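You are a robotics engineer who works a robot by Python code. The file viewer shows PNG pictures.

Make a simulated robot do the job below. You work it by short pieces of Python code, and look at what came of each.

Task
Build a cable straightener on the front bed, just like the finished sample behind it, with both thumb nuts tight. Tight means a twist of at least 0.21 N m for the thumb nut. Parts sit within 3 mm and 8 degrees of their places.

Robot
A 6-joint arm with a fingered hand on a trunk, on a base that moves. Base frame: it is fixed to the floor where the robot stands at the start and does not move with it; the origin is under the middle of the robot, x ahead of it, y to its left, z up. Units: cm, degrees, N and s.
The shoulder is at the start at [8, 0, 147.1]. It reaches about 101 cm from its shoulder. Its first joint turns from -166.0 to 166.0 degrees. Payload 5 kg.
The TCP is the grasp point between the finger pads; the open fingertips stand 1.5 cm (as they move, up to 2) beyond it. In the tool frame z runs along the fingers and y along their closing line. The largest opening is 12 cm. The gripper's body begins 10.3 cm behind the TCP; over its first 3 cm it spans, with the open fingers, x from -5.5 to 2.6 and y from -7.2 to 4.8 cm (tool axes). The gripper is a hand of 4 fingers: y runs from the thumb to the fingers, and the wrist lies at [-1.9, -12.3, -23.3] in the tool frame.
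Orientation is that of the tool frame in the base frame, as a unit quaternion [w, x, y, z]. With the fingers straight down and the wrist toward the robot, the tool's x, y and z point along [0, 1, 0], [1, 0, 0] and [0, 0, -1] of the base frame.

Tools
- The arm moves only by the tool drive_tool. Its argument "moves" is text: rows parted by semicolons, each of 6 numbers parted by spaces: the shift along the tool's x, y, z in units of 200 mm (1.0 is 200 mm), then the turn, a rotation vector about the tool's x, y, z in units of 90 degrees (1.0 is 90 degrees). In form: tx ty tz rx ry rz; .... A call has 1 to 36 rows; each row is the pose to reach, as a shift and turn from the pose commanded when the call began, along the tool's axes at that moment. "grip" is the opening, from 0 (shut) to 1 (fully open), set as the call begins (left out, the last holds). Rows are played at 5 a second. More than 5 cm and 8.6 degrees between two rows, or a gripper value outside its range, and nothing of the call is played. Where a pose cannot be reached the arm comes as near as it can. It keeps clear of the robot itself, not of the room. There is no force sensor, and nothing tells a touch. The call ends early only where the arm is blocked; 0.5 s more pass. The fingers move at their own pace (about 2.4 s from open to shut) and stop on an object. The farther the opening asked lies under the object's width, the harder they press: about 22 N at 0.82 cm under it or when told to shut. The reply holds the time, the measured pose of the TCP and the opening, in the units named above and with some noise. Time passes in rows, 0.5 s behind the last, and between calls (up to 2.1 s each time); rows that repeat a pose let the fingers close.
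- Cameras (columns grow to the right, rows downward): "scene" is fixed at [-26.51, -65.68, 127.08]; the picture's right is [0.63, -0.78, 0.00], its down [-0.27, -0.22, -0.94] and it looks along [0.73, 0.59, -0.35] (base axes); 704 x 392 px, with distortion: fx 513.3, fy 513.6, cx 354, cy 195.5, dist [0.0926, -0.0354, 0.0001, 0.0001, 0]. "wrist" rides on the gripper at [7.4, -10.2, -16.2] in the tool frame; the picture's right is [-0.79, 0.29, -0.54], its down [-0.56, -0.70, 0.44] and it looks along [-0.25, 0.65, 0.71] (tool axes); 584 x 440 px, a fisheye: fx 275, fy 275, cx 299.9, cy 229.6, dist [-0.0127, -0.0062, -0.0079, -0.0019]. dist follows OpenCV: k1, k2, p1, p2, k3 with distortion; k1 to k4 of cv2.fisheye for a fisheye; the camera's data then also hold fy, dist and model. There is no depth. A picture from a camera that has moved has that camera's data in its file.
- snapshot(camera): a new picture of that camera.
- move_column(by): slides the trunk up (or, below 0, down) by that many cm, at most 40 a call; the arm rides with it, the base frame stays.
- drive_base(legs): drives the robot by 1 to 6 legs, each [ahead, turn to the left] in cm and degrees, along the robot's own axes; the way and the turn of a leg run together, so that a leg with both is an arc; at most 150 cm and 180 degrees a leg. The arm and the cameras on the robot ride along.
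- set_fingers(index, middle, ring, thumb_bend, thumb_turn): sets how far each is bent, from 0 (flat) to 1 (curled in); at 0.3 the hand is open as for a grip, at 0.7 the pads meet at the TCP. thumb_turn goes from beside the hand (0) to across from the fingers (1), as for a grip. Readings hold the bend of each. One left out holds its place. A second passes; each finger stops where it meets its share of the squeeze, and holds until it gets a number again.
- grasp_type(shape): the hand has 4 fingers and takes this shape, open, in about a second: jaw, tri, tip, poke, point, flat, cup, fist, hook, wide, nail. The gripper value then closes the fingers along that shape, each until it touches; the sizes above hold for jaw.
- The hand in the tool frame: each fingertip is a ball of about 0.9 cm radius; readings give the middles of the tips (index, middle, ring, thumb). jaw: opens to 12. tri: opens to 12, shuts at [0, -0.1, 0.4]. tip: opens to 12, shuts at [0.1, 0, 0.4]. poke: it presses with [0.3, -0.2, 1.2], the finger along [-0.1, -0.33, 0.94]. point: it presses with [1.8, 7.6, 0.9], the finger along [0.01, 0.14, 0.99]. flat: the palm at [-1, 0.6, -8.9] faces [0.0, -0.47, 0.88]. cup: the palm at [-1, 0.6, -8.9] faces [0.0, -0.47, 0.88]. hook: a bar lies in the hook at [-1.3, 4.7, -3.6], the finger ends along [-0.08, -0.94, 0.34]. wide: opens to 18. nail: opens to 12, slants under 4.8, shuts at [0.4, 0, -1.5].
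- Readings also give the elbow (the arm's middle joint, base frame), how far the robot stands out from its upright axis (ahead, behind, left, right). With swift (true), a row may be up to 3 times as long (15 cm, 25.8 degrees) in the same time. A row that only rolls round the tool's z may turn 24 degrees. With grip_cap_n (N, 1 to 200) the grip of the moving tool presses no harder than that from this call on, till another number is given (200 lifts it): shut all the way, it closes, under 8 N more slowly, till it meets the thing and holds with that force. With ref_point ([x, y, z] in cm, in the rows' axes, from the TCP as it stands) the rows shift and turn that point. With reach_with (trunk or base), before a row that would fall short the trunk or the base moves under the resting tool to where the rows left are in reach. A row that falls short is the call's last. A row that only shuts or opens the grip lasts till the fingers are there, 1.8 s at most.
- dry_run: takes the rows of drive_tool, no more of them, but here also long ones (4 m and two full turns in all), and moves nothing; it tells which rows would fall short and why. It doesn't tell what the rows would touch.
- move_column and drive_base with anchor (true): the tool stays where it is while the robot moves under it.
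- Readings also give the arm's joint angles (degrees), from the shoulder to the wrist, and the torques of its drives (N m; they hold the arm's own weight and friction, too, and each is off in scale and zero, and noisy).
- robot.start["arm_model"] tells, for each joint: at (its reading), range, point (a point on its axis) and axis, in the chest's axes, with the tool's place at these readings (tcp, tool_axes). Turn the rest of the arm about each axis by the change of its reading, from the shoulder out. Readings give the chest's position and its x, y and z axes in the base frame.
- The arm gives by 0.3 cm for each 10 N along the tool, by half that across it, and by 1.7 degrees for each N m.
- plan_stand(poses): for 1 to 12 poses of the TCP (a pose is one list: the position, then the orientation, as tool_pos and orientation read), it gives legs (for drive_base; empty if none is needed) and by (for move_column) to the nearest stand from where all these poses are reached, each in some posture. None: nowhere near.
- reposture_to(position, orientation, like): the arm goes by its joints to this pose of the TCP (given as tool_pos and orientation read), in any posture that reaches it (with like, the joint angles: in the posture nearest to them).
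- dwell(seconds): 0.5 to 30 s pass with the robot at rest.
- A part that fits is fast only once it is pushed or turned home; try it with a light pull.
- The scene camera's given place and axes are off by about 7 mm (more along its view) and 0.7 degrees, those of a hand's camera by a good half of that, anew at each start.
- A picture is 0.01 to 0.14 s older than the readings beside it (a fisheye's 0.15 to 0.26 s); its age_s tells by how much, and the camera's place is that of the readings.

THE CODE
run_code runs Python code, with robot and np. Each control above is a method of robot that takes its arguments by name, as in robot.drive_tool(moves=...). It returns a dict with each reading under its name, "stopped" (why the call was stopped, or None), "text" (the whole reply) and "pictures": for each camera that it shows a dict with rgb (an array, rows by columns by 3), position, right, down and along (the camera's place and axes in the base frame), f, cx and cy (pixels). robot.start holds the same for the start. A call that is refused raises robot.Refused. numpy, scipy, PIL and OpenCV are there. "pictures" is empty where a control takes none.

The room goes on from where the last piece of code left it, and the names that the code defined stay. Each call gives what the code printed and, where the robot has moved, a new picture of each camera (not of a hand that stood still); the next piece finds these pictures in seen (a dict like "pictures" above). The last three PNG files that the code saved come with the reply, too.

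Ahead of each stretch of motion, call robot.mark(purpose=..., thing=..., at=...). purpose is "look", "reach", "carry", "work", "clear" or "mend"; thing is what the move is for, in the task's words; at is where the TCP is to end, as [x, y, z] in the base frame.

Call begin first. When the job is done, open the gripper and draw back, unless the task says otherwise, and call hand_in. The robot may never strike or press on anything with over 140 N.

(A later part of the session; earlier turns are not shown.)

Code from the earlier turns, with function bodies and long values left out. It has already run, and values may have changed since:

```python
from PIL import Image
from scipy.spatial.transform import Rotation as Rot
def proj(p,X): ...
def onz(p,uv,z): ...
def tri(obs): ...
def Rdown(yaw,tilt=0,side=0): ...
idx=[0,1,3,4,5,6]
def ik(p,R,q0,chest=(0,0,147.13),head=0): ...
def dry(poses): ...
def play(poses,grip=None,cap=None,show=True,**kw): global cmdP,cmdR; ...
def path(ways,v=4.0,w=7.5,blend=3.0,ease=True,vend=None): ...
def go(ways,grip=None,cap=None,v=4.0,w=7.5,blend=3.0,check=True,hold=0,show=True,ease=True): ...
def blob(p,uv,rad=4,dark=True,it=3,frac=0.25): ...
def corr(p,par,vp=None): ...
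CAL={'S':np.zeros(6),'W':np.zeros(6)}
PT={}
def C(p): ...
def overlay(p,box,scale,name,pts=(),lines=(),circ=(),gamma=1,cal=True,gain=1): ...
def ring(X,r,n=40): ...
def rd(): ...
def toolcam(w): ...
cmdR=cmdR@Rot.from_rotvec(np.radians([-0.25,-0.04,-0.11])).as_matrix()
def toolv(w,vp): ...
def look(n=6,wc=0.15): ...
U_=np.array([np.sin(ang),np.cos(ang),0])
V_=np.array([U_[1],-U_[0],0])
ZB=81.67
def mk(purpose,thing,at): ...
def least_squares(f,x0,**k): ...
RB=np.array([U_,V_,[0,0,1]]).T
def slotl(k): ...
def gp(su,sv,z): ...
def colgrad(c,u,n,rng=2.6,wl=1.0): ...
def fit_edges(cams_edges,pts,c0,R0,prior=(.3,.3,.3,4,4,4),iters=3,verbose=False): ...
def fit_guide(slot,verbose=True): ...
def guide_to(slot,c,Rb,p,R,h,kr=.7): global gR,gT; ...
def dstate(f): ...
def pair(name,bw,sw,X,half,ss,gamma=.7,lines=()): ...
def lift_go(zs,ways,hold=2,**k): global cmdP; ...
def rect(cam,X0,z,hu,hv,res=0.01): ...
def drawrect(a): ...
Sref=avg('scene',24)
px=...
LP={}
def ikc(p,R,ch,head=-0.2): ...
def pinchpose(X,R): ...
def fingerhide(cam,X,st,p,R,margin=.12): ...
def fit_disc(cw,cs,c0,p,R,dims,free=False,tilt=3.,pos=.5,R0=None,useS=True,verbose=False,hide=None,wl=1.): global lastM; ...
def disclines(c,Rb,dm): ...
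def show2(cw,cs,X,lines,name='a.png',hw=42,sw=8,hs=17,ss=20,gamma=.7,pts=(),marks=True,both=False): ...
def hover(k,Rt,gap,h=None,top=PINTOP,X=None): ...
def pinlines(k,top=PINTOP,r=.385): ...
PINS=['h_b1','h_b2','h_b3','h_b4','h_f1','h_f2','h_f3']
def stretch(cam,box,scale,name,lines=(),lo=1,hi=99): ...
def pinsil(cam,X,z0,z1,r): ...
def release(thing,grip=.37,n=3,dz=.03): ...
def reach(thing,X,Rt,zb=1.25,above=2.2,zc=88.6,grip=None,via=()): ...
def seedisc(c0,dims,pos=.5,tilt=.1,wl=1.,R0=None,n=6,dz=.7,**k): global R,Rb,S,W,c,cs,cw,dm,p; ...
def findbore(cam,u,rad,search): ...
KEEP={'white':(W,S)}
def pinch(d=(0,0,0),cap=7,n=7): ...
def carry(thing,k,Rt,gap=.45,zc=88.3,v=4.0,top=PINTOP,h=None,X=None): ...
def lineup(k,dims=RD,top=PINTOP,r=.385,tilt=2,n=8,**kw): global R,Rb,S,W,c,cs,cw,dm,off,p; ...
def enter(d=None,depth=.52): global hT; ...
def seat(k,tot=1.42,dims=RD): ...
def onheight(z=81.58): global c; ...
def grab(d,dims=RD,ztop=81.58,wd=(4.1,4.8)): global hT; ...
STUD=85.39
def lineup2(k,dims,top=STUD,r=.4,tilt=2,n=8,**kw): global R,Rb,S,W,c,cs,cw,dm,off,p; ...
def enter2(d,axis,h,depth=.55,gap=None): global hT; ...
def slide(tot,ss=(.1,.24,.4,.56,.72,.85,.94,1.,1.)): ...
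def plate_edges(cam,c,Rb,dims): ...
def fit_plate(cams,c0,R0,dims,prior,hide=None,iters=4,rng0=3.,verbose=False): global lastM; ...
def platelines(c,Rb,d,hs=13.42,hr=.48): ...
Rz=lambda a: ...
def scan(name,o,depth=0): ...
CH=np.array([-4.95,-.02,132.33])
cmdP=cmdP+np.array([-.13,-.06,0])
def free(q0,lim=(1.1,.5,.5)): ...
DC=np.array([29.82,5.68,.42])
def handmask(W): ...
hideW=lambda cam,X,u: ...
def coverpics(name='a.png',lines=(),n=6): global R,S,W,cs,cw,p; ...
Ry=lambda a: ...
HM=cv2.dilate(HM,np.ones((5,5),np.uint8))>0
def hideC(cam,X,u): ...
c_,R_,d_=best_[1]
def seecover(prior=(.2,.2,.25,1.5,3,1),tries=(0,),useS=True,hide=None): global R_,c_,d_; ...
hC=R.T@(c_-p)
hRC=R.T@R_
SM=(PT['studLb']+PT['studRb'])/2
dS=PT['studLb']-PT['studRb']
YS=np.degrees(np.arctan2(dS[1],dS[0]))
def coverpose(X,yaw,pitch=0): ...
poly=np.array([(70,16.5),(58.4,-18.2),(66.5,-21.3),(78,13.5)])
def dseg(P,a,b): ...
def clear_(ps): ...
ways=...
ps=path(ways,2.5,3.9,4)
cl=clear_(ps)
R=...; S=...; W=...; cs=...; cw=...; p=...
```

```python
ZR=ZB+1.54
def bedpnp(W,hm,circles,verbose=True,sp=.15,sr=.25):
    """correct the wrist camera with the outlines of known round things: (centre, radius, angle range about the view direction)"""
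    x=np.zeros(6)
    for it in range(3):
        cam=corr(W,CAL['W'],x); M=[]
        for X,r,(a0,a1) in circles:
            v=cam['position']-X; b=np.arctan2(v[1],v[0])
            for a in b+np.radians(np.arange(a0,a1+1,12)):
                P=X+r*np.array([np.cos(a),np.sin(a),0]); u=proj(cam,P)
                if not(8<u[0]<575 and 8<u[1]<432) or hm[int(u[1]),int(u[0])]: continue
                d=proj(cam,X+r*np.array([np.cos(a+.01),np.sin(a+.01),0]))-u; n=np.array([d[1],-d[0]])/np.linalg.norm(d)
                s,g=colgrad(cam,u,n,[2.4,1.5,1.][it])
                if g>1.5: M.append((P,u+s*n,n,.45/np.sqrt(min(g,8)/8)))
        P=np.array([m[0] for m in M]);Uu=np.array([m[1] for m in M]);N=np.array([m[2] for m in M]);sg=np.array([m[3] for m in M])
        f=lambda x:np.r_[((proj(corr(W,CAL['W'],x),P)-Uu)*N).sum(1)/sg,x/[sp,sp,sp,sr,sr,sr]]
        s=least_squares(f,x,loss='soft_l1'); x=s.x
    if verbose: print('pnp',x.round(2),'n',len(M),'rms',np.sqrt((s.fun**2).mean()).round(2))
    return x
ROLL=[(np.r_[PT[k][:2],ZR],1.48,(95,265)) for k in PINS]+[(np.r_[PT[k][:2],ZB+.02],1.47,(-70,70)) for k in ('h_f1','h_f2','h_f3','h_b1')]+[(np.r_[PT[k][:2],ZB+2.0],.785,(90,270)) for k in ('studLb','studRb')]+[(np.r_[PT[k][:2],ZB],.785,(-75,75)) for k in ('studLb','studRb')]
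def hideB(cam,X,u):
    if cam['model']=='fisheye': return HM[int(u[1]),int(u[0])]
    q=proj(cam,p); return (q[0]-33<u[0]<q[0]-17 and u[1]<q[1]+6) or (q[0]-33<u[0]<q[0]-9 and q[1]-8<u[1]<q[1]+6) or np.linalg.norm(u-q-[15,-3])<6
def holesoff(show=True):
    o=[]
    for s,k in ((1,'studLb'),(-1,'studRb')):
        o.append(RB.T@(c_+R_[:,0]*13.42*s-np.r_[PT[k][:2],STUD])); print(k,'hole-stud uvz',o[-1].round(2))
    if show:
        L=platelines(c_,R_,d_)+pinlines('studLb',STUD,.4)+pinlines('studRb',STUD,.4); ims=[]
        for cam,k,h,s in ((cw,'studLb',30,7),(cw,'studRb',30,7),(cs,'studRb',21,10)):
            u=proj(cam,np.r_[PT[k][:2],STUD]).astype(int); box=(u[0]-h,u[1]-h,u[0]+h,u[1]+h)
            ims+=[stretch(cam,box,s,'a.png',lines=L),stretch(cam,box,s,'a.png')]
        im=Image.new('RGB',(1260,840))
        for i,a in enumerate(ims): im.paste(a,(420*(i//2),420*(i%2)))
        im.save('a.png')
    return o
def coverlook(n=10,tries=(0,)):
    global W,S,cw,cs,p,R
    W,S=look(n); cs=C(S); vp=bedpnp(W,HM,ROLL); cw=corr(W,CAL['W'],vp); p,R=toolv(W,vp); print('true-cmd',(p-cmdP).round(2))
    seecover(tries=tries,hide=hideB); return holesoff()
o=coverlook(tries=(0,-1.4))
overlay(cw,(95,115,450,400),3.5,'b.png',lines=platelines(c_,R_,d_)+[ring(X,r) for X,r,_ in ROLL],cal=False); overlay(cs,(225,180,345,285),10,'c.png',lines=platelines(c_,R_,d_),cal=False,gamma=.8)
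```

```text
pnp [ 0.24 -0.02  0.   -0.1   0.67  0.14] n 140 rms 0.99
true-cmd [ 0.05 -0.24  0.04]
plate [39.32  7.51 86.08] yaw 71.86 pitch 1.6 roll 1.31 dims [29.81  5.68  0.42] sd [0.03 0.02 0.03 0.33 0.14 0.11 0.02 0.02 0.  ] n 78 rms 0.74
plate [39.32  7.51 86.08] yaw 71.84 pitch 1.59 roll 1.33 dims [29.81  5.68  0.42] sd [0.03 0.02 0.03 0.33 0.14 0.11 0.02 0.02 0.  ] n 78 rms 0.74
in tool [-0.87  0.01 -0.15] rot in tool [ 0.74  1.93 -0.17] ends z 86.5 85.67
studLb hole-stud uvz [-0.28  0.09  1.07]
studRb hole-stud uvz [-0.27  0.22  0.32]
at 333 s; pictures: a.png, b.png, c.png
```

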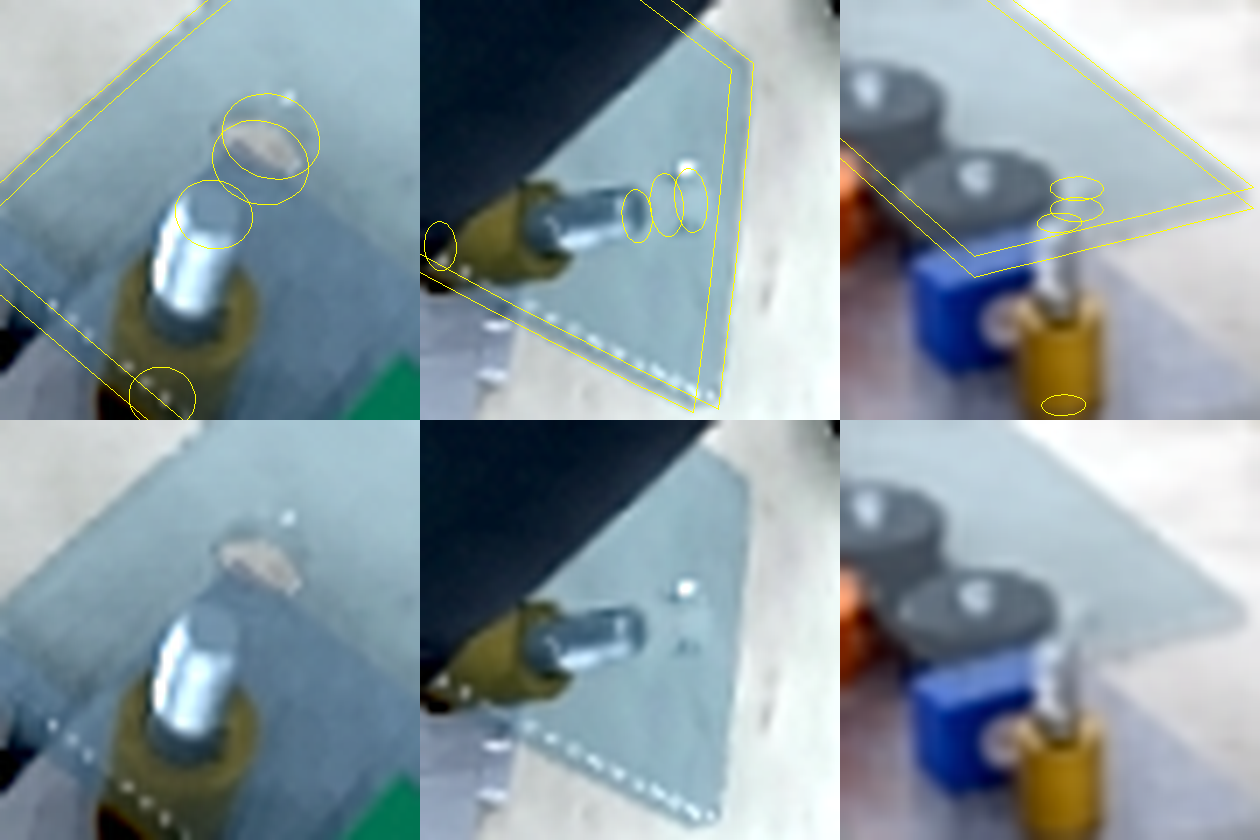

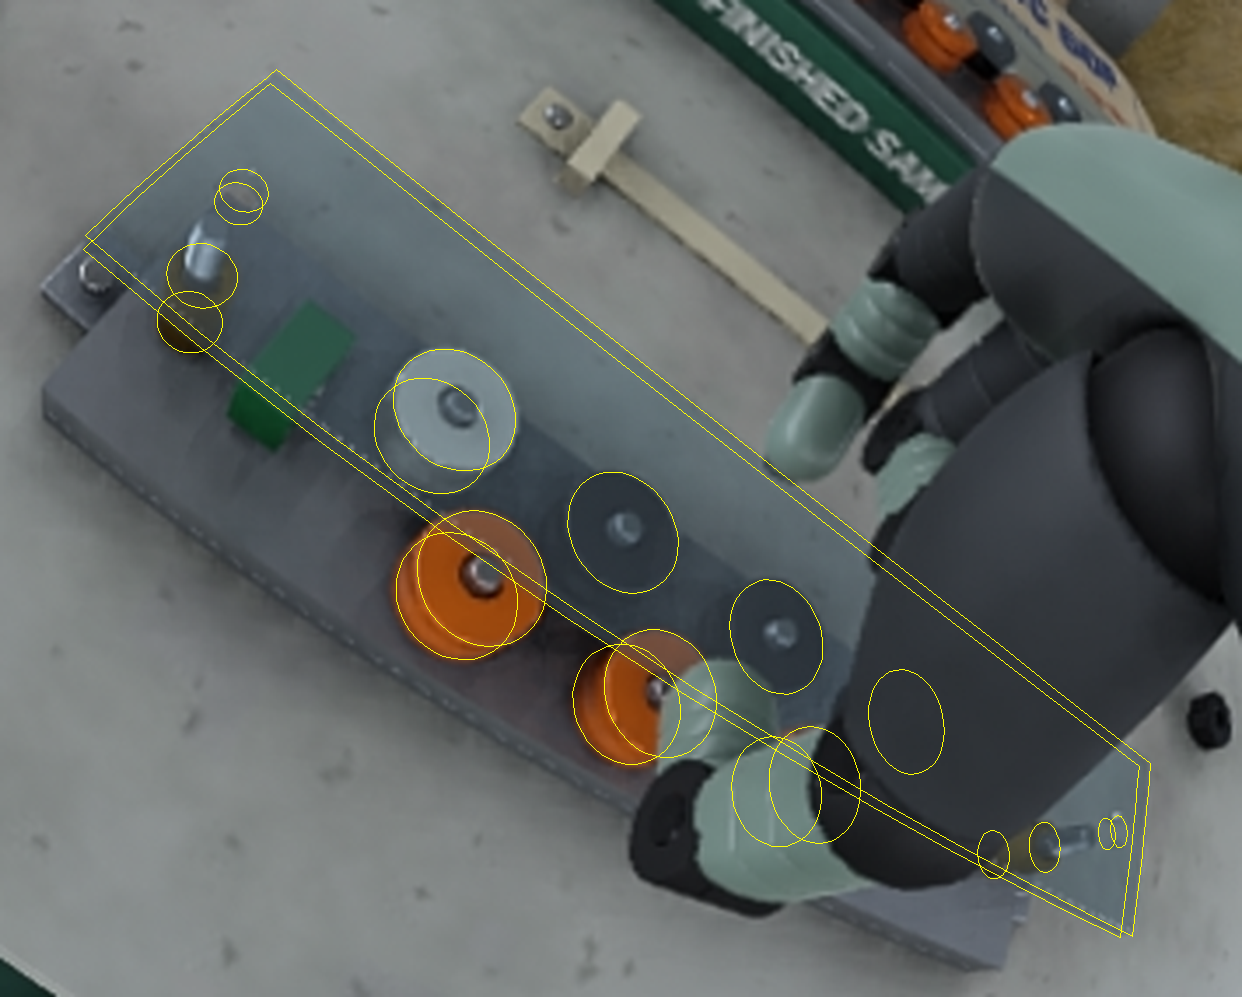

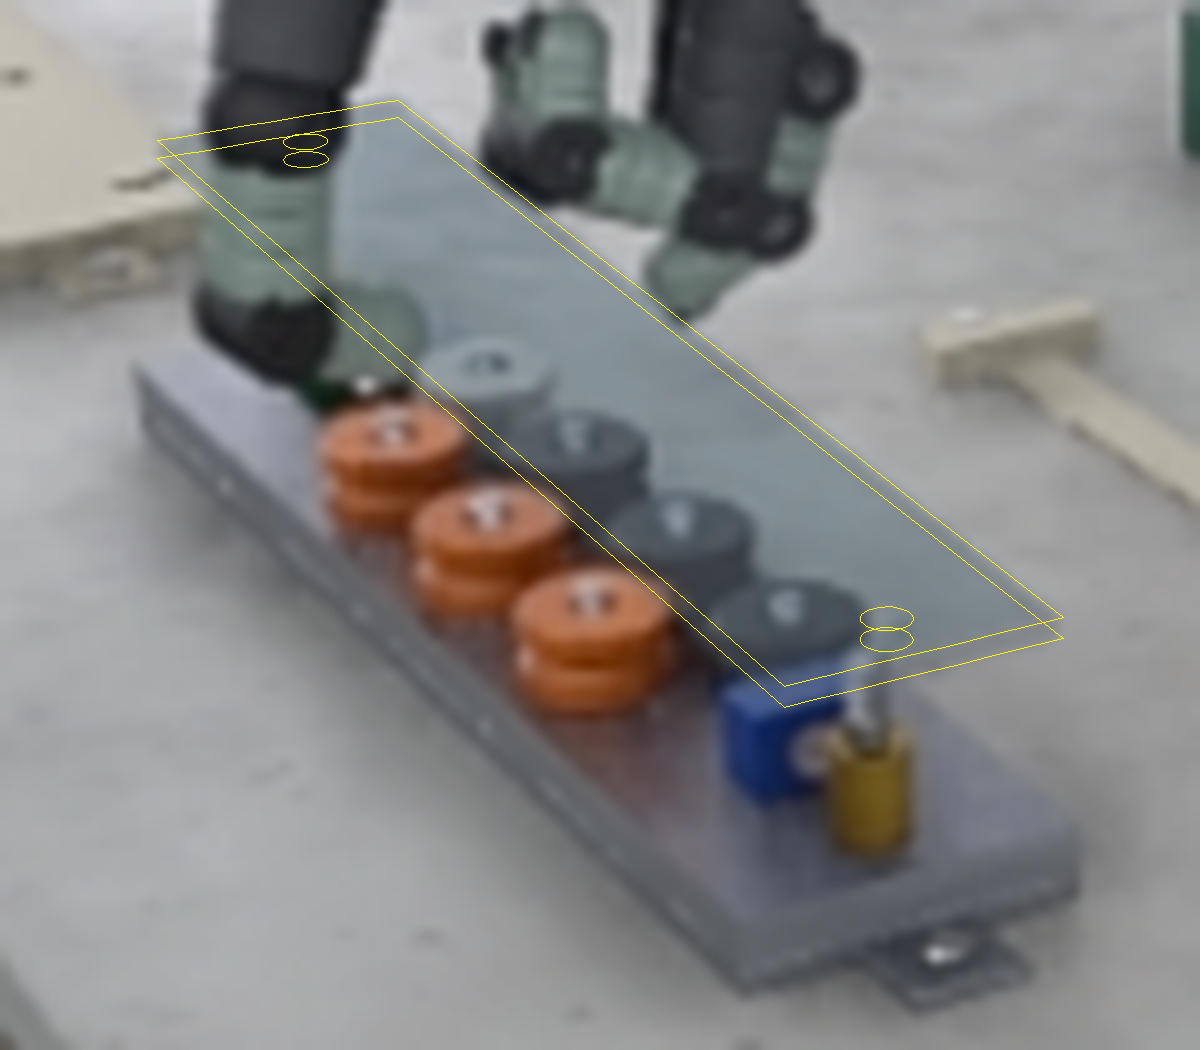

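```python
def covermove(dc,dyaw=0,dpitch=0,droll=0,n=3,hold=2,lead=None):
    """move the cover's middle by dc and turn it about its middle"""
    dR=Rz(dyaw)@Rot.from_rotvec(-np.radians(dpitch)*R_[:,1]+np.radians(droll)*R_[:,0]).as_matrix(); b=c_-p
    p0,R0=cmdP.copy(),cmdR.copy(); ps=[]
    for i in range(1,n+1):
        s=i/n; sl=s if lead is None else min(1,i/lead)
        Ri=Rot.from_rotvec(sl*Rot.from_matrix(dR).as_rotvec()).as_matrix(); ps.append((p0+np.array(dc)*[sl,sl,s]+b-Ri@b,Ri@R0))
    dstate(lambda:play(ps+[ps[-1]]*hold))
hC=R.T@(c_-p); hRC=R.T@R_
covermove(.25*U_-.15*V_+[0,0,-.25],dyaw=-.27,dpitch=-.65,droll=-.6)
o=coverlook()
```

```text
t 334.3 stop None cmd [39.46, 8.87, 85.59] err [0.01, 0.01, 0.04] fk [0.04, -0.05, 0.16] rerr [0.15, 0.39, -0.32] open 5.01 tips [0.21, 3.3, -1.3] [0.17, -3.45, -1.42] q [-26.4, -8.8, 0.0, 135.9, -27.1, -98.6, 32.0] tq [1.19, 6.33, -2.04, 10.37, -0.92, 1.26, -0.1]
tips moved [[0.0, 0.0, 0.0], [0.0, 0.0, 0.0]] dtq [-0.14  0.34 -0.09 -0.04  0.02 -0.03 -0.05]
pnp [ 0.17 -0.   -0.03 -0.17  0.53  0.12] n 140 rms 1.03
true-cmd [ 0.05 -0.04  0.03]
plate [39.25  7.97 85.86] yaw 72.26 pitch 1.54 roll 1.2 dims [29.81  5.68  0.42] sd [0.03 0.02 0.03 0.34 0.14 0.14 0.02 0.02 0.  ] n 78 rms 1.09
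in tool [-0.91  0.01 -0.18] rot in tool [ 0.47  0.25 -0.41] ends z 86.26 85.46
studLb hole-stud uvz [ 0.13 -0.21  0.83]
studRb hole-stud uvz [0.14 0.1  0.11]
at 334 s; pictures: scene, wrist, a.png
```

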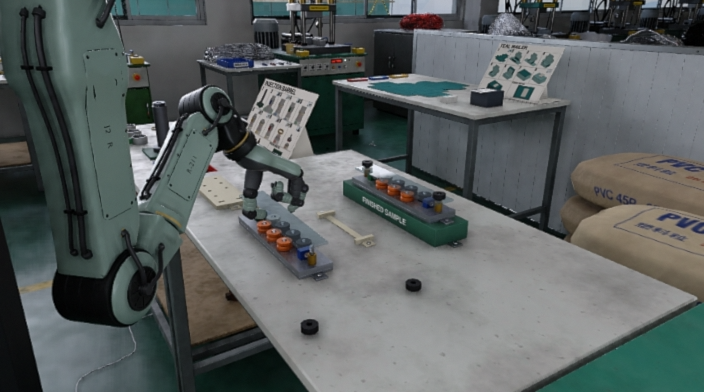

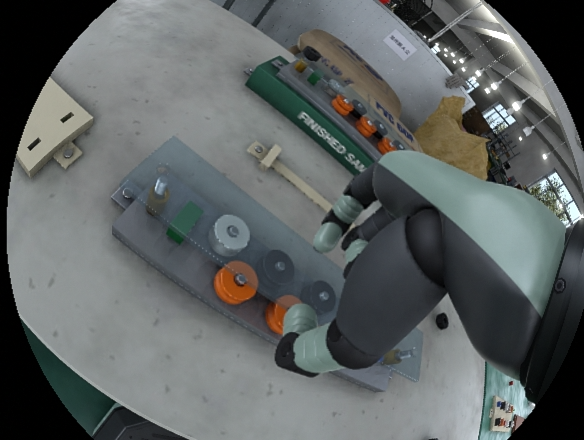

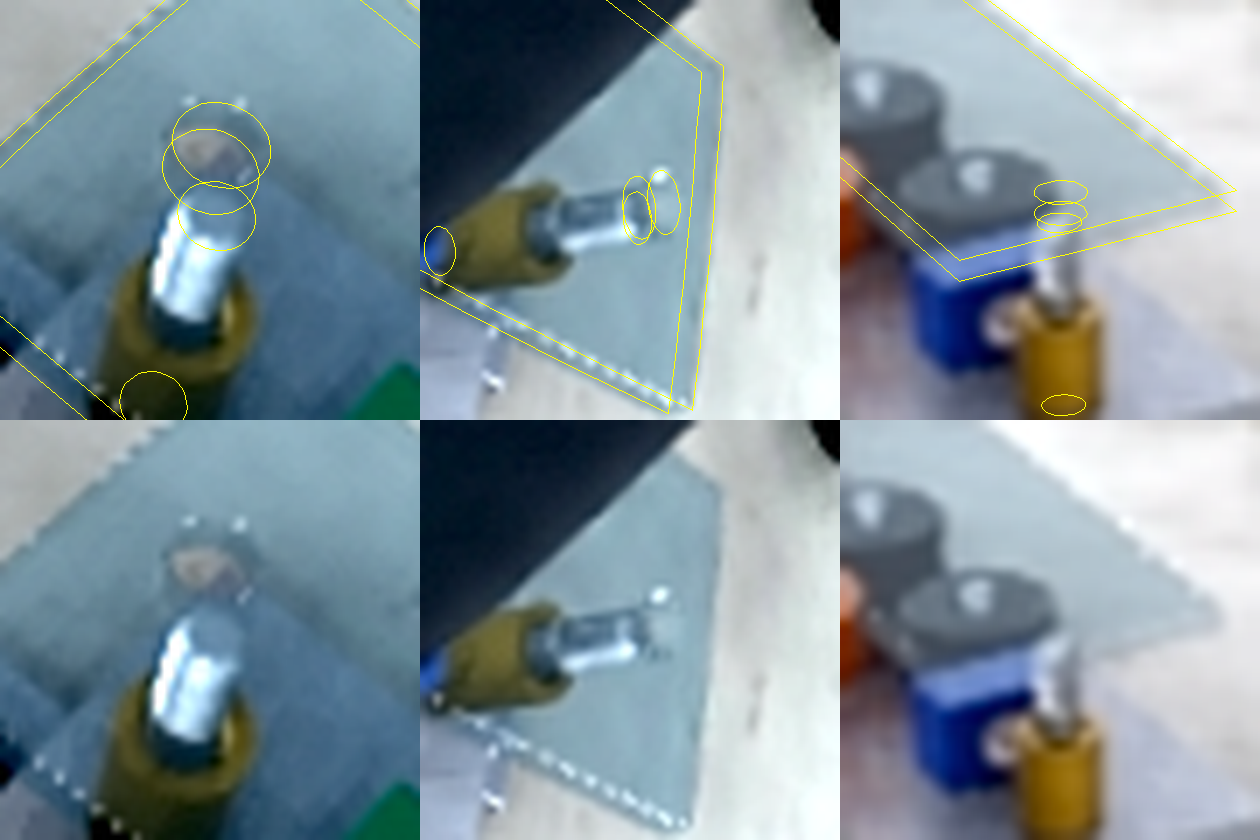

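```python
hC=R.T@(c_-p); hRC=R.T@R_
covermove(-.12*U_+.05*V_+[0,0,-.1],dyaw=-.55,dpitch=-.6,droll=-.3,n=2,hold=2)
o=coverlook()
```

```text
t 335.2 stop None cmd [39.47, 8.73, 85.48] err [-0.15, -0.1, 0.07] fk [-0.12, -0.16, 0.12] rerr [0.24, 0.28, -0.46] open 5.01 tips [0.21, 3.3, -1.3] [0.17, -3.45, -1.42] q [-26.7, -8.9, 0.0, 135.7, -28.0, -98.9, 32.3] tq [1.17, 5.72, -1.59, 9.88, -1.15, 1.33, 0.01]
tips moved [[0.0, 0.0, 0.0], [0.0, 0.0, 0.0]] dtq [-0.02 -0.61  0.45 -0.49 -0.23  0.07  0.11]
pnp [ 0.17 -0.02  0.03 -0.09  0.55  0.1 ] n 138 rms 1.03
true-cmd [-0.05 -0.14  0.05]
plate [39.15  7.75 85.74] yaw 71.44 pitch 0.73 roll 0.45 dims [29.83  5.67  0.42] sd [0.03 0.02 0.03 0.37 0.14 0.11 0.02 0.02 0.  ] n 77 rms 0.85
in tool [-0.9   0.01 -0.15] rot in tool [-0.65 -0.21  0.39] ends z 85.93 85.55
studLb hole-stud uvz [-0.1  -0.04  0.52]
studRb hole-stud uvz [-0.1  -0.11  0.18]
at 335 s; pictures: scene, wrist, a.png
```

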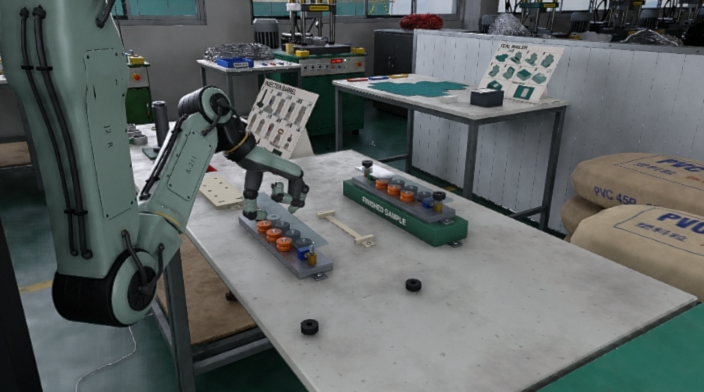

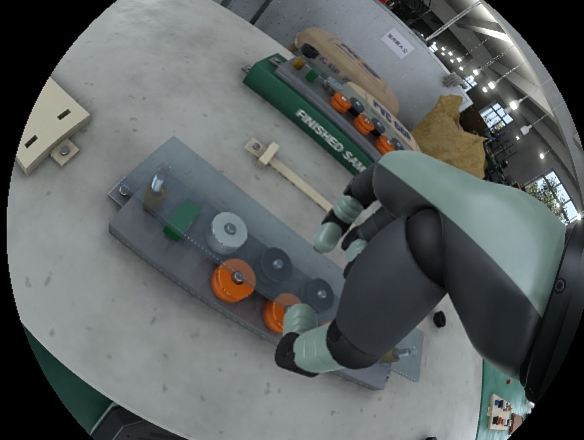

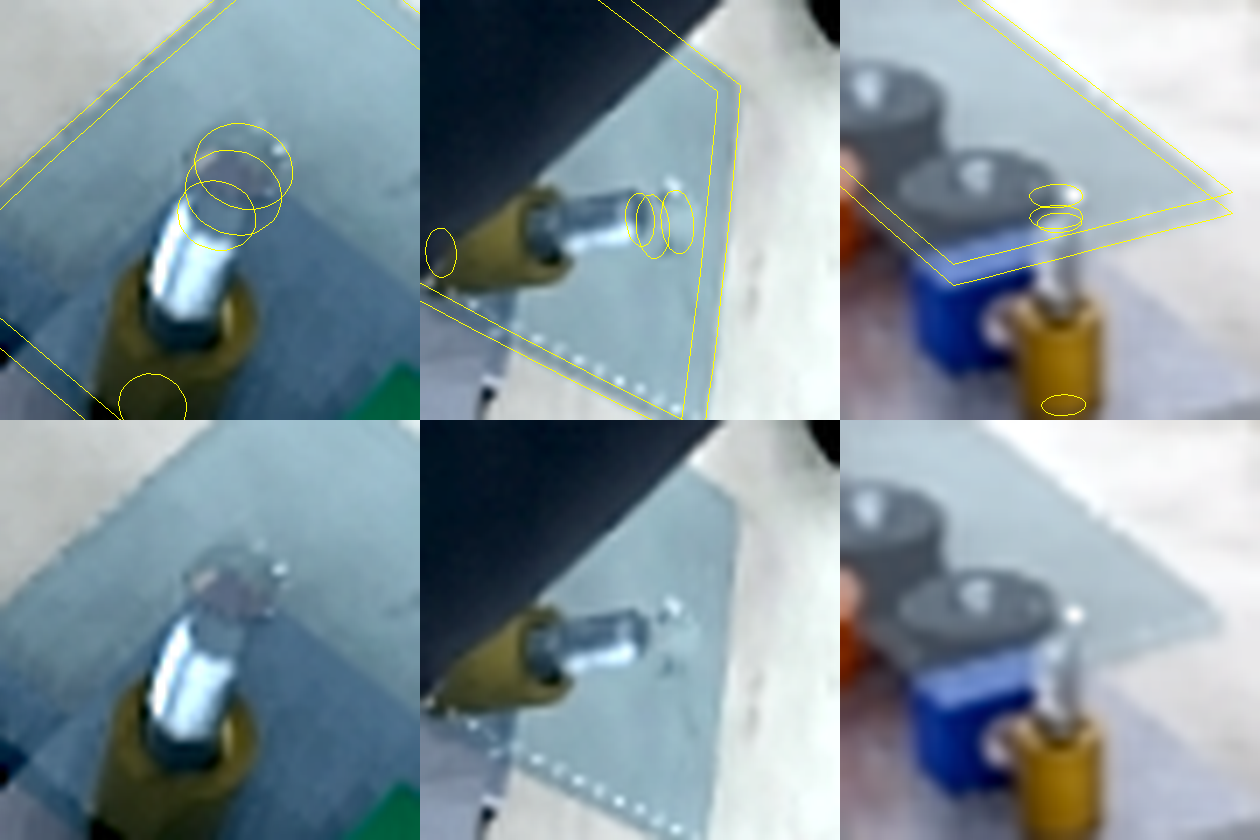

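```python
hC=R.T@(c_-p); hRC=R.T@R_
covermove(.09*U_+.08*V_+[0,0,-.58],dyaw=.12,n=5,hold=2,lead=1)
o=coverlook(tries=(0,1))
```

```text
t 336.7 stop None cmd [39.58, 8.8, 84.9] err [-0.07, -0.22, 0.02] fk [-0.02, -0.11, 0.2] rerr [0.25, 0.28, -0.34] open 5.04 tips [0.21, 3.3, -1.3] [0.25, -3.37, -1.52] q [-26.8, -9.0, 0.0, 134.8, -28.0, -98.0, 32.8] tq [0.57, 5.88, -1.96, 10.09, -0.71, 1.39, -0.01]
tips moved [[0.0, 0.0, 0.0], [0.08, 0.08, -0.1]] dtq [-0.6   0.16 -0.37  0.21  0.44  0.06 -0.02]
pnp [ 0.21  0.04  0.07 -0.07  0.75  0.08] n 136 rms 1.12
true-cmd [-0.   -0.08  0.11]
plate [39.3   7.87 85.23] yaw 71.38 pitch -0.04 roll 1.23 dims [29.82  5.68  0.42] sd [0.03 0.02 0.03 0.35 0.15 0.12 0.02 0.02 0.  ] n 77 rms 0.89
plate [39.3   7.87 85.23] yaw 71.39 pitch -0.03 roll 1.3 dims [29.82  5.68  0.42] sd [0.03 0.02 0.03 0.35 0.15 0.13 0.02 0.02 0.  ] n 77 rms 0.88
in tool [-0.9   0.   -0.16] rot in tool [ 0.6  -0.71 -0.  ] ends z 85.22 85.24
studLb hole-stud uvz [ 0.06  0.08 -0.17]
studRb hole-stud uvz [ 0.06 -0.02 -0.15]
at 337 s; pictures: scene, wrist, a.png
```

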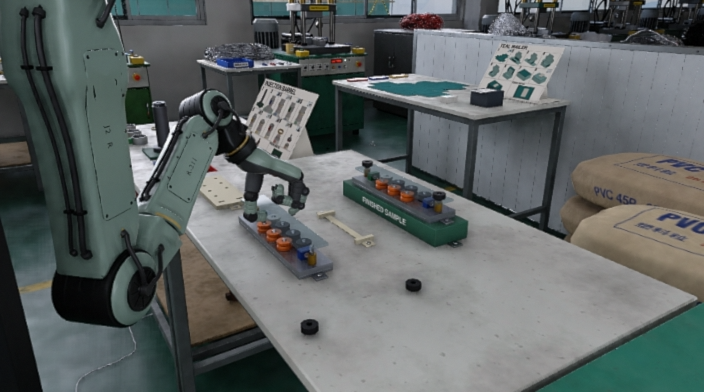

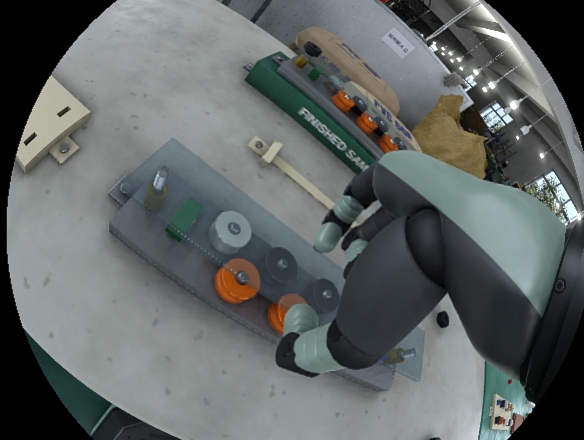

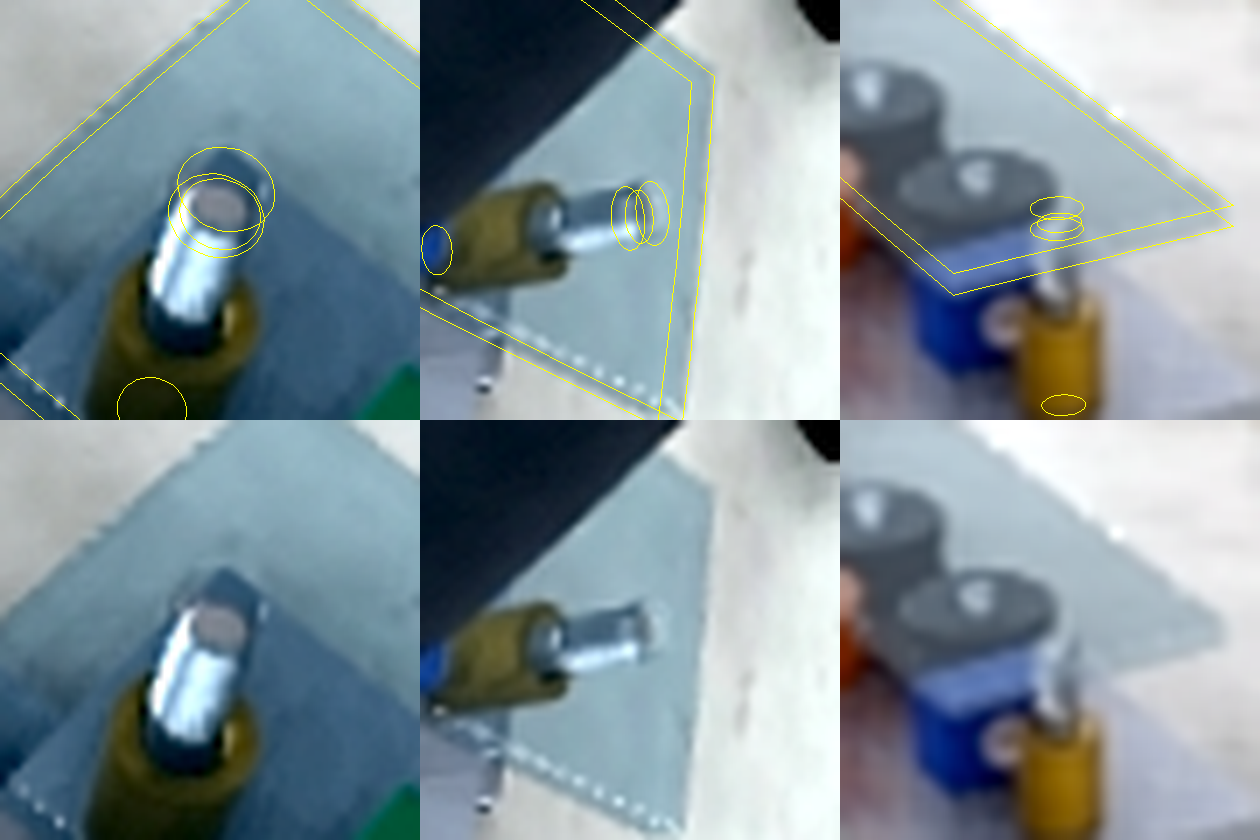

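```python
hC=R.T@(c_-p); hRC=R.T@R_
covermove(-.02*U_-.02*V_+[0,0,-.45],n=3,hold=2,lead=1)
o=coverlook(tries=(0,1))
```

```text
t 337.8 stop None cmd [39.55, 8.78, 84.45] err [-0.1, -0.08, 0.02] fk [-0.02, -0.07, 0.1] rerr [0.25, 0.28, -0.34] open 5.04 tips [0.21, 3.3, -1.3] [0.25, -3.37, -1.52] q [-26.8, -9.5, 0.0, 134.2, -27.9, -97.0, 33.3] tq [1.45, 5.63, -1.77, 9.84, -1.03, 1.31, 0.05]
tips moved [[0.0, 0.0, 0.0], [0.0, 0.0, 0.0]] dtq [ 0.88 -0.25  0.19 -0.25 -0.32 -0.08  0.06]
pnp [ 0.13 -0.06  0.08  0.11  0.49  0.18] n 136 rms 0.93
true-cmd [-0.01 -0.07  0.07]
plate [39.51  7.94 84.53] yaw 70.46 pitch -0.59 roll 1.28 dims [29.83  5.67  0.42] sd [0.04 0.02 0.04 0.37 0.19 0.14 0.02 0.02 0.  ] n 75 rms 1.13
plate [39.28  7.85 84.71] yaw 71.57 pitch 0.46 roll 0.87 dims [29.81  5.69  0.42] sd [0.03 0.02 0.03 0.39 0.18 0.13 0.02 0.02 0.  ] n 77 rms 1.03
in tool [-0.91  0.02 -0.14] rot in tool [-0.14  0.22 -0.14] ends z 84.83 84.59
studLb hole-stud uvz [ 0.04  0.02 -0.57]
studRb hole-stud uvz [ 0.04  0.02 -0.78]
at 338 s; pictures: scene, wrist, a.png
```

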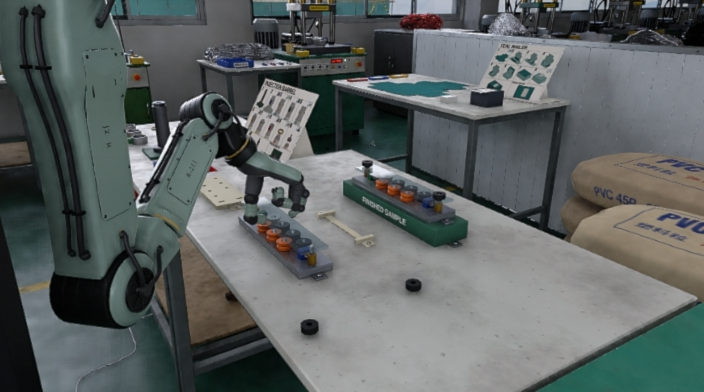

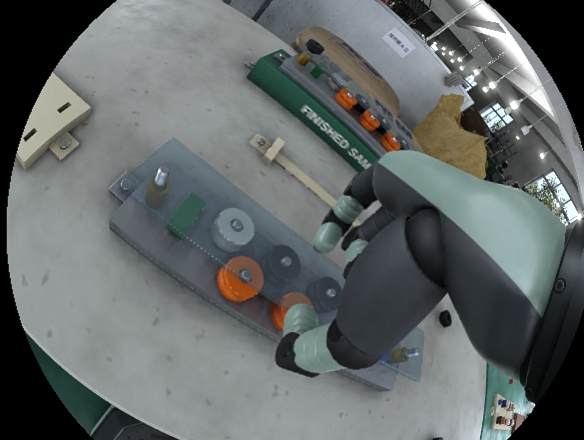

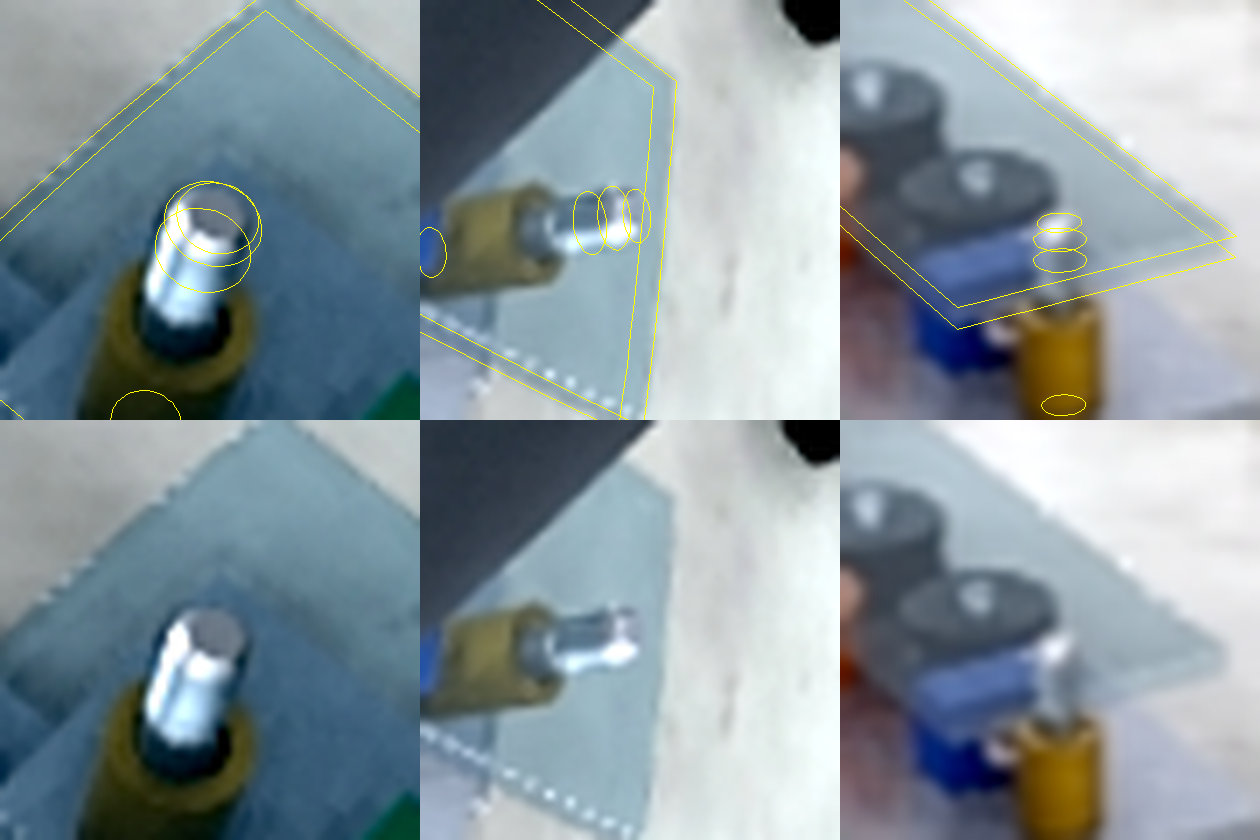

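```python
hC=R.T@(c_-p); hRC=R.T@R_
covermove(np.array([0,0,-1.02]),n=5,hold=2)
o=coverlook(tries=(0,1))
```

```text
t 339.3 stop None cmd [39.55, 8.78, 83.43] err [-0.02, -0.01, 0.21] fk [-0.02, -0.08, 0.2] rerr [0.25, 0.28, -0.34] open 5.04 tips [0.19, 3.41, -1.37] [0.25, -3.37, -1.52] q [-26.8, -10.2, 0.0, 133.1, -27.8, -95.4, 34.2] tq [0.83, 5.27, -1.69, 10.65, -1.05, 1.18, -0.05]
tips moved [[-0.02, 0.11, -0.07], [0.0, 0.0, 0.0]] dtq [-0.62 -0.36  0.08  0.81 -0.02 -0.13 -0.1 ]
pnp [ 0.07 -0.01 -0.06 -0.06  0.36  0.08] n 138 rms 1.02
true-cmd [-0.03 -0.06  0.06]
plate [39.45  7.94 83.57] yaw 70.64 pitch -0.81 roll 1.51 dims [29.83  5.66  0.42] sd [0.04 0.03 0.04 0.41 0.21 0.14 0.02 0.03 0.  ] n 75 rms 1.2
plate [39.27  7.88 83.7 ] yaw 71.53 pitch -0.15 roll 0.49 dims [29.81  5.69  0.42] sd [0.03 0.02 0.03 0.4  0.17 0.13 0.03 0.02 0.  ] n 77 rms 0.88
in tool [-0.89  0.02 -0.15] rot in tool [-0.22 -0.51 -0.  ] ends z 83.66 83.74
studLb hole-stud uvz [ 0.06  0.   -1.73]
studRb hole-stud uvz [ 0.06 -0.02 -1.66]
at 339 s; pictures: scene, wrist, a.png
```

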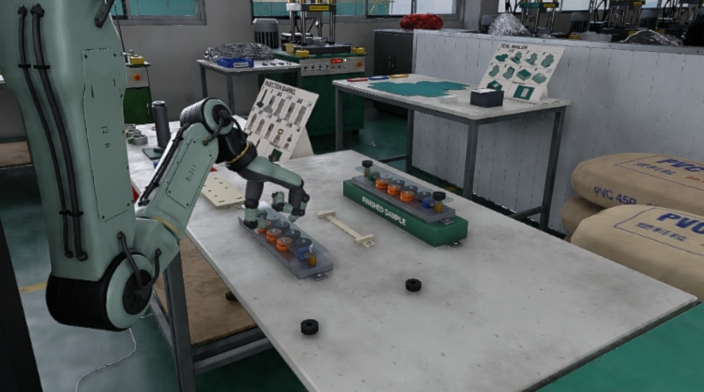

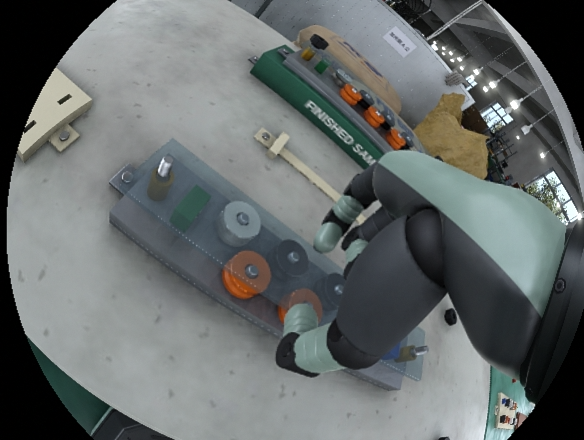

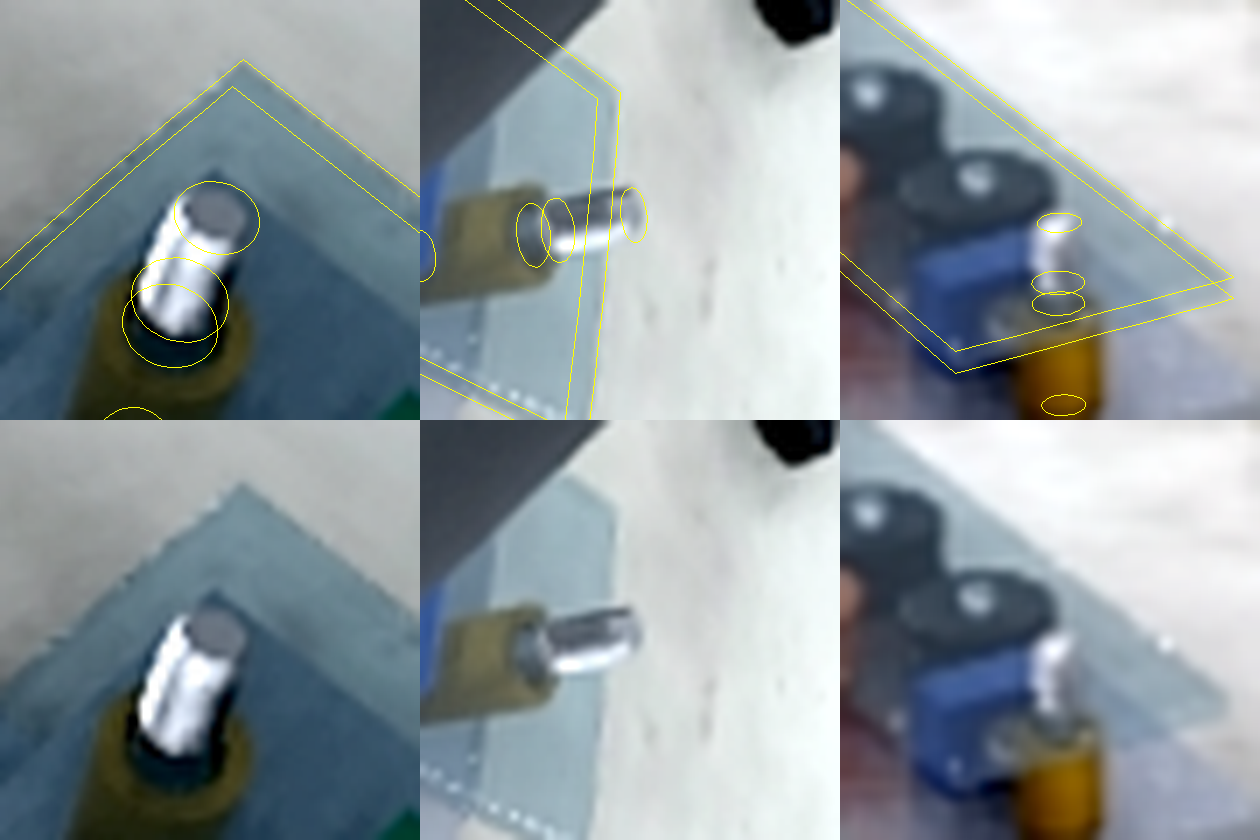

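```python
def sweep(X,z,ch,ys=range(-80,151,10),side=0):
    out=[]; 
    for y in ys:
        q=ikc(np.r_[X[:2],z],Rdown(y,0,side),ch)
        ok=q is not None and q[1]>=-14 and q[2]<=145 and abs(q[4])<=113 and abs(q[5])<=168
        out.append((y,ok,q))
    return out
for dx in (0,-7,-10):
    ch=CH+[dx,0,0]
    for k in ('studLb','studRb'):
        o_=sweep(PT[k],86.2,ch); print(dx,k,[y for y,ok,q in o_ if ok],'minJ2',min(q[1] for y,ok,q in o_ if q))
ch=CH+[-7,0,0]
for k,X in (('nut1',(41.7,-22.8)),('nut2',(21.4,-17.2))):
    print(k,[(y,q[1],q[4]) for y,ok,q in sweep(np.array(X),81.7,ch,range(-90,151,15)) if ok])
for k in ('studLb','studRb'): print(k,[(y,q) for y,ok,q in sweep(PT[k],86.2,ch,range(-70,141,30))])
# nuts from kept wrist views + scene
for k,views in (('nut1',[('bk1',(255.4,194.9),5),('bk2',(170,105),6),('white2',(95,103),7)]),):
    obs=[(C(KEEP[n][0]),findbore(KEEP[n][0],u,r_,3)) for n,u,r_ in views]+[(C(Sref),blob(Sref,px[k],rad=2.6))]
    print(k,tri(obs))
print('nut2',onz(C(S),blob(S,px['nut2'],rad=2.6),81.6),'nut1',onz(C(S),blob(S,px['nut1'],rad=2.6),81.6))
```

```text
0 studLb [-30, -20, -10, 0, 10, 20, 30, 40, 50, 60, 70, 80, 90] minJ2 0
0 studRb [-60, 20, 30, 40] minJ2 -19
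-7 studLb [-50, -40, -30, -20, -10, 0, 10, 20, 30, 40, 50, 60, 70, 80, 90, 100] minJ2 8
-7 studRb [-60, -50, -40, -30, -20, -10, 0, 10, 20, 30, 40, 50] minJ2 -9
-10 studLb [-50, -40, -30, -20, -10, 0, 10, 20, 30, 40, 50, 60, 70, 80, 90, 100] minJ2 12
-10 studRb [-70, -60, -50, -40, -30, -20, -10, 0, 10, 20, 30, 40, 50] minJ2 -4
nut1 [(-90, 13, -103), (-75, 9, -96), (-60, 6, -89), (-45, 5, -84), (-30, 4, -82), (-15, 6, -83), (0, 8, -87), (15, 12, -92), (30, 16, -99), (45, 20, -105), (60, 24, -112)]
nut2 [(15, -13, -104), (30, -8, -112)]
studLb [(-70, [-37, 24, 94, -43, -122, 85]), (-40, [-37, 16, 107, -38, -108, 59]), (-10, [-31, 10, 116, -23, -95, 32]), (20, [-22, 8, 118, -1, -89, 1]), (50, [-14, 12, 113, 21, -93, -29]), (80, [-10, 19, 102, 36, -104, -56]), (110, [-11, 27, 89, 41, -116, -81]), (140, [-14, 35, 75, 38, -128, -107])]
studRb [(-70, [-11, 1, 127, -41, -114, 59]), (-40, [-3, -6, 135, -25, -99, 33]), (-10, [10, -8, 137, 0, -91, 0]), (20, [21, -4, 132, 24, -98, -31]), (50, [25, 4, 123, 39, -111, -56]), (80, [24, 12, 113, 45, -125, -77]), (110, [19, 19, 103, 44, -138, -100]), (140, [13, 23, 96, 32, -149, -129])]
nut1 (array([ 41.435, -22.736,  81.376]), [array([ 0.4, -0.7]), array([0.5, 0.4]), array([ 0.5, -0.4]), array([-0.4,  0.3])])
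nut2 [ 20.983 -17.646  81.6  ] nut1 [ 41.243 -22.941  81.6  ]
at 339 s; pictures: none, as the robot has not moved
```

```python
def track(X,z,ch,y0,step,ylim):
    """follow the yaw from y0 in steps while all limits hold"""
    az=-np.degrees(np.arctan2(X[1]-ch[1],X[0]-ch[0]-8)); q=np.array([az,0,0,110,0,-70,0.]); y=y0; last=None; mn=99
    while abs(y)<=ylim:
        q,e=ik(np.r_[X[:2],z],Rdown(y),q,ch,-.2)
        if e>.05 or q[1]<-12 or not(15<q[3]<145) or abs(q[5])>112 or abs(q[5])<12 or abs(q[6])>168 or abs(q[4])>160: break
        last=(y,q[idx].round().astype(int).tolist()); mn=min(mn,q[1]); y+=step
    return last
for dz in (0,10,17,23):
    for dx in (-5,-9,-13):
        ch=CH+[dx,0,dz]; s=f'dz {dz} dx {dx} '
        for k in ('studLb','studRb'):
            y0=round(np.degrees(np.arctan2(PT[k][1],PT[k][0]-ch[0]-8))/10)*10
            a,b=track(PT[k],86.2,ch,y0,-10,220),track(PT[k],86.2,ch,y0,10,220); s+=f' | {k} {a} {b}'
        print(s)
```

```text
dz 0 dx -5  | studLb (-40, [-38, 14, 110, -39, -110, 60]) (90, [-10, 19, 102, 39, -109, -63]) | studRb (-60, [-10, -5, 133, -37, -109, 51]) (40, [26, -1, 129, 35, -108, -49])
dz 0 dx -9  | studLb (-50, [-36, 21, 100, -40, -111, 68]) (100, [-10, 27, 89, 40, -111, -74]) | studRb (-60, [-9, 1, 127, -36, -108, 51]) (50, [24, 6, 120, 38, -110, -55])
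dz 0 dx -13  | studLb (-50, [-33, 25, 93, -39, -108, 67]) (100, [-9, 33, 80, 39, -108, -77]) | studRb (-60, [-8, 6, 121, -36, -107, 51]) (50, [22, 11, 114, 37, -108, -55])
dz 10 dx -5  | studLb (-60, [-39, 15, 90, -39, -108, 87]) (120, [-12, 24, 77, 37, -110, -98]) | studRb None None
dz 10 dx -9  | studLb (-70, [-36, 23, 78, -38, -109, 96]) (130, [-12, 34, 60, 34, -110, -110]) | studRb (-90, [-11, 4, 106, -40, -112, 86]) (80, [23, 10, 98, 39, -112, -89])
dz 10 dx -13  | studLb (-90, [-33, 36, 57, -33, -111, 115]) (150, [-14, 53, 25, 26, -104, -136]) | studRb (-90, [-10, 9, 99, -39, -110, 87]) (80, [21, 15, 91, 39, -109, -89])
dz 17 dx -5  | studLb (-90, [-37, 25, 64, -31, -110, 122]) (190, [-24, 43, 32, 9, -111, -166]) | studRb None None
dz 17 dx -9  | studLb (-120, [-31, 45, 28, -18, -105, 151]) (150, [-15, 47, 24, 25, -98, -138]) | studRb None None
dz 17 dx -13  | studLb (-100, [-32, 46, 26, -27, -97, 134]) (120, [-10, 43, 33, 34, -90, -115]) | studRb (-110, [-9, 14, 80, -34, -110, 111]) (110, [17, 23, 67, 31, -111, -121])
dz 23 dx -5  | studLb (-120, [-33, 45, 16, -16, -95, 156]) (150, [-16, 44, 19, 26, -90, -140]) | studRb None None
dz 23 dx -9  | studLb (-90, [-35, 36, 34, -30, -93, 129]) (120, [-11, 38, 30, 35, -84, -118]) | studRb None None
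dz 23 dx -13  | studLb (-80, [-33, 42, 23, -34, -83, 123]) (100, [-9, 38, 31, 39, -74, -104]) | studRb (-160, [-1, 31, 44, -12, -110, 161]) (160, [7, 36, 35, 8, -107, -167])
at 339 s; pictures: none, as the robot has not moved
```

```python
LP['nut1']=np.array([41.42,-22.75,81.4]); LP['nut2']=np.array([21.15,-17.45,81.4])
for dz,dx in ((12,-10),(13,-11),(14,-12),(15,-12)):
    ch=CH+[dx,0,dz]; s=f'dz {dz} dx {dx} '
    for k in ('studLb','studRb'):
        y0=round(np.degrees(np.arctan2(PT[k][1],PT[k][0]-ch[0]-8))/5)*5
        a,b=track(PT[k],85.7,ch,y0,-5,220),track(PT[k],85.7,ch,y0,5,220); s+=f' | {k} {a} {b}'
    print(s)
    for k in ('nut1','nut2'): print('   ',k,[(y,q[1],q[4]) for y,ok,q in sweep(LP[k],81.6,ch,range(-120,91,15)) if ok])
```

```text
dz 12 dx -10  | studLb (-90, [-34, 31, 61, -32, -112, 117]) (170, [-18, 53, 19, 17, -105, -152]) | studRb (-95, [-11, 6, 99, -38, -111, 93]) (85, [22, 12, 91, 38, -110, -96])
    nut1 [(-120, 24, -101), (-105, 18, -94), (-90, 14, -87), (-75, 10, -78), (-60, 6, -70), (-45, 5, -64), (-30, 4, -61), (-15, 5, -62), (0, 8, -67), (15, 12, -73), (30, 16, -80), (45, 21, -87), (60, 27, -93), (75, 33, -98), (90, 39, -101)]
    nut2 [(-120, -7, -109), (-105, -12, -100), (15, -14, -84), (30, -10, -93), (45, -5, -102), (60, -1, -109)]
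dz 13 dx -11  | studLb (-125, [-29, 50, 25, -16, -108, 154]) (150, [-15, 49, 26, 25, -102, -136]) | studRb (-100, [-10, 8, 94, -37, -112, 99]) (90, [21, 14, 86, 37, -110, -101])
    nut1 [(-120, 26, -99), (-105, 20, -93), (-90, 15, -85), (-75, 11, -77), (-60, 8, -69), (-45, 6, -62), (-30, 5, -59), (-15, 7, -60), (0, 9, -65), (15, 13, -71), (30, 18, -78), (45, 23, -85), (60, 29, -91), (75, 35, -95), (90, 43, -96)]
    nut2 [(-120, -6, -108), (-105, -10, -99), (15, -13, -82), (30, -9, -91), (45, -4, -100), (60, 0, -107)]
dz 14 dx -12  | studLb (-115, [-30, 49, 24, -21, -104, 146]) (140, [-13, 49, 24, 29, -97, -130]) | studRb (-100, [-10, 10, 90, -37, -110, 100]) (95, [20, 17, 80, 36, -110, -106])
    nut1 [(-120, 28, -96), (-105, 22, -91), (-90, 17, -83), (-75, 12, -75), (-60, 9, -67), (-45, 7, -60), (-30, 7, -57), (-15, 8, -58), (0, 10, -62), (15, 14, -69), (30, 19, -76), (45, 24, -82), (60, 31, -88), (75, 38, -91)]
    nut2 [(-120, -4, -107), (-105, -9, -98), (-90, -13, -88), (15, -12, -80), (30, -8, -89), (45, -3, -98), (60, 1, -105), (75, 5, -112)]
dz 15 dx -12  | studLb (-110, [-31, 47, 26, -23, -103, 142]) (135, [-12, 47, 26, 30, -95, -126]) | studRb (-105, [-10, 11, 87, -36, -111, 105]) (100, [19, 19, 76, 34, -111, -111])
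    nut1 [(-120, 28, -95), (-105, 22, -89), (-90, 17, -82), (-75, 13, -73), (-60, 9, -65), (-45, 7, -59), (-30, 7, -55), (-15, 8, -56), (0, 11, -61), (15, 14, -67), (30, 19, -74), (45, 25, -81), (60, 31, -86), (75, 39, -88)]
    nut2 [(-120, -4, -105), (-105, -9, -97), (-90, -13, -86), (15, -12, -78), (30, -8, -88), (45, -3, -96), (60, 1, -104), (75, 5, -110)]
at 339 s; pictures: none, as the robot has not moved
```

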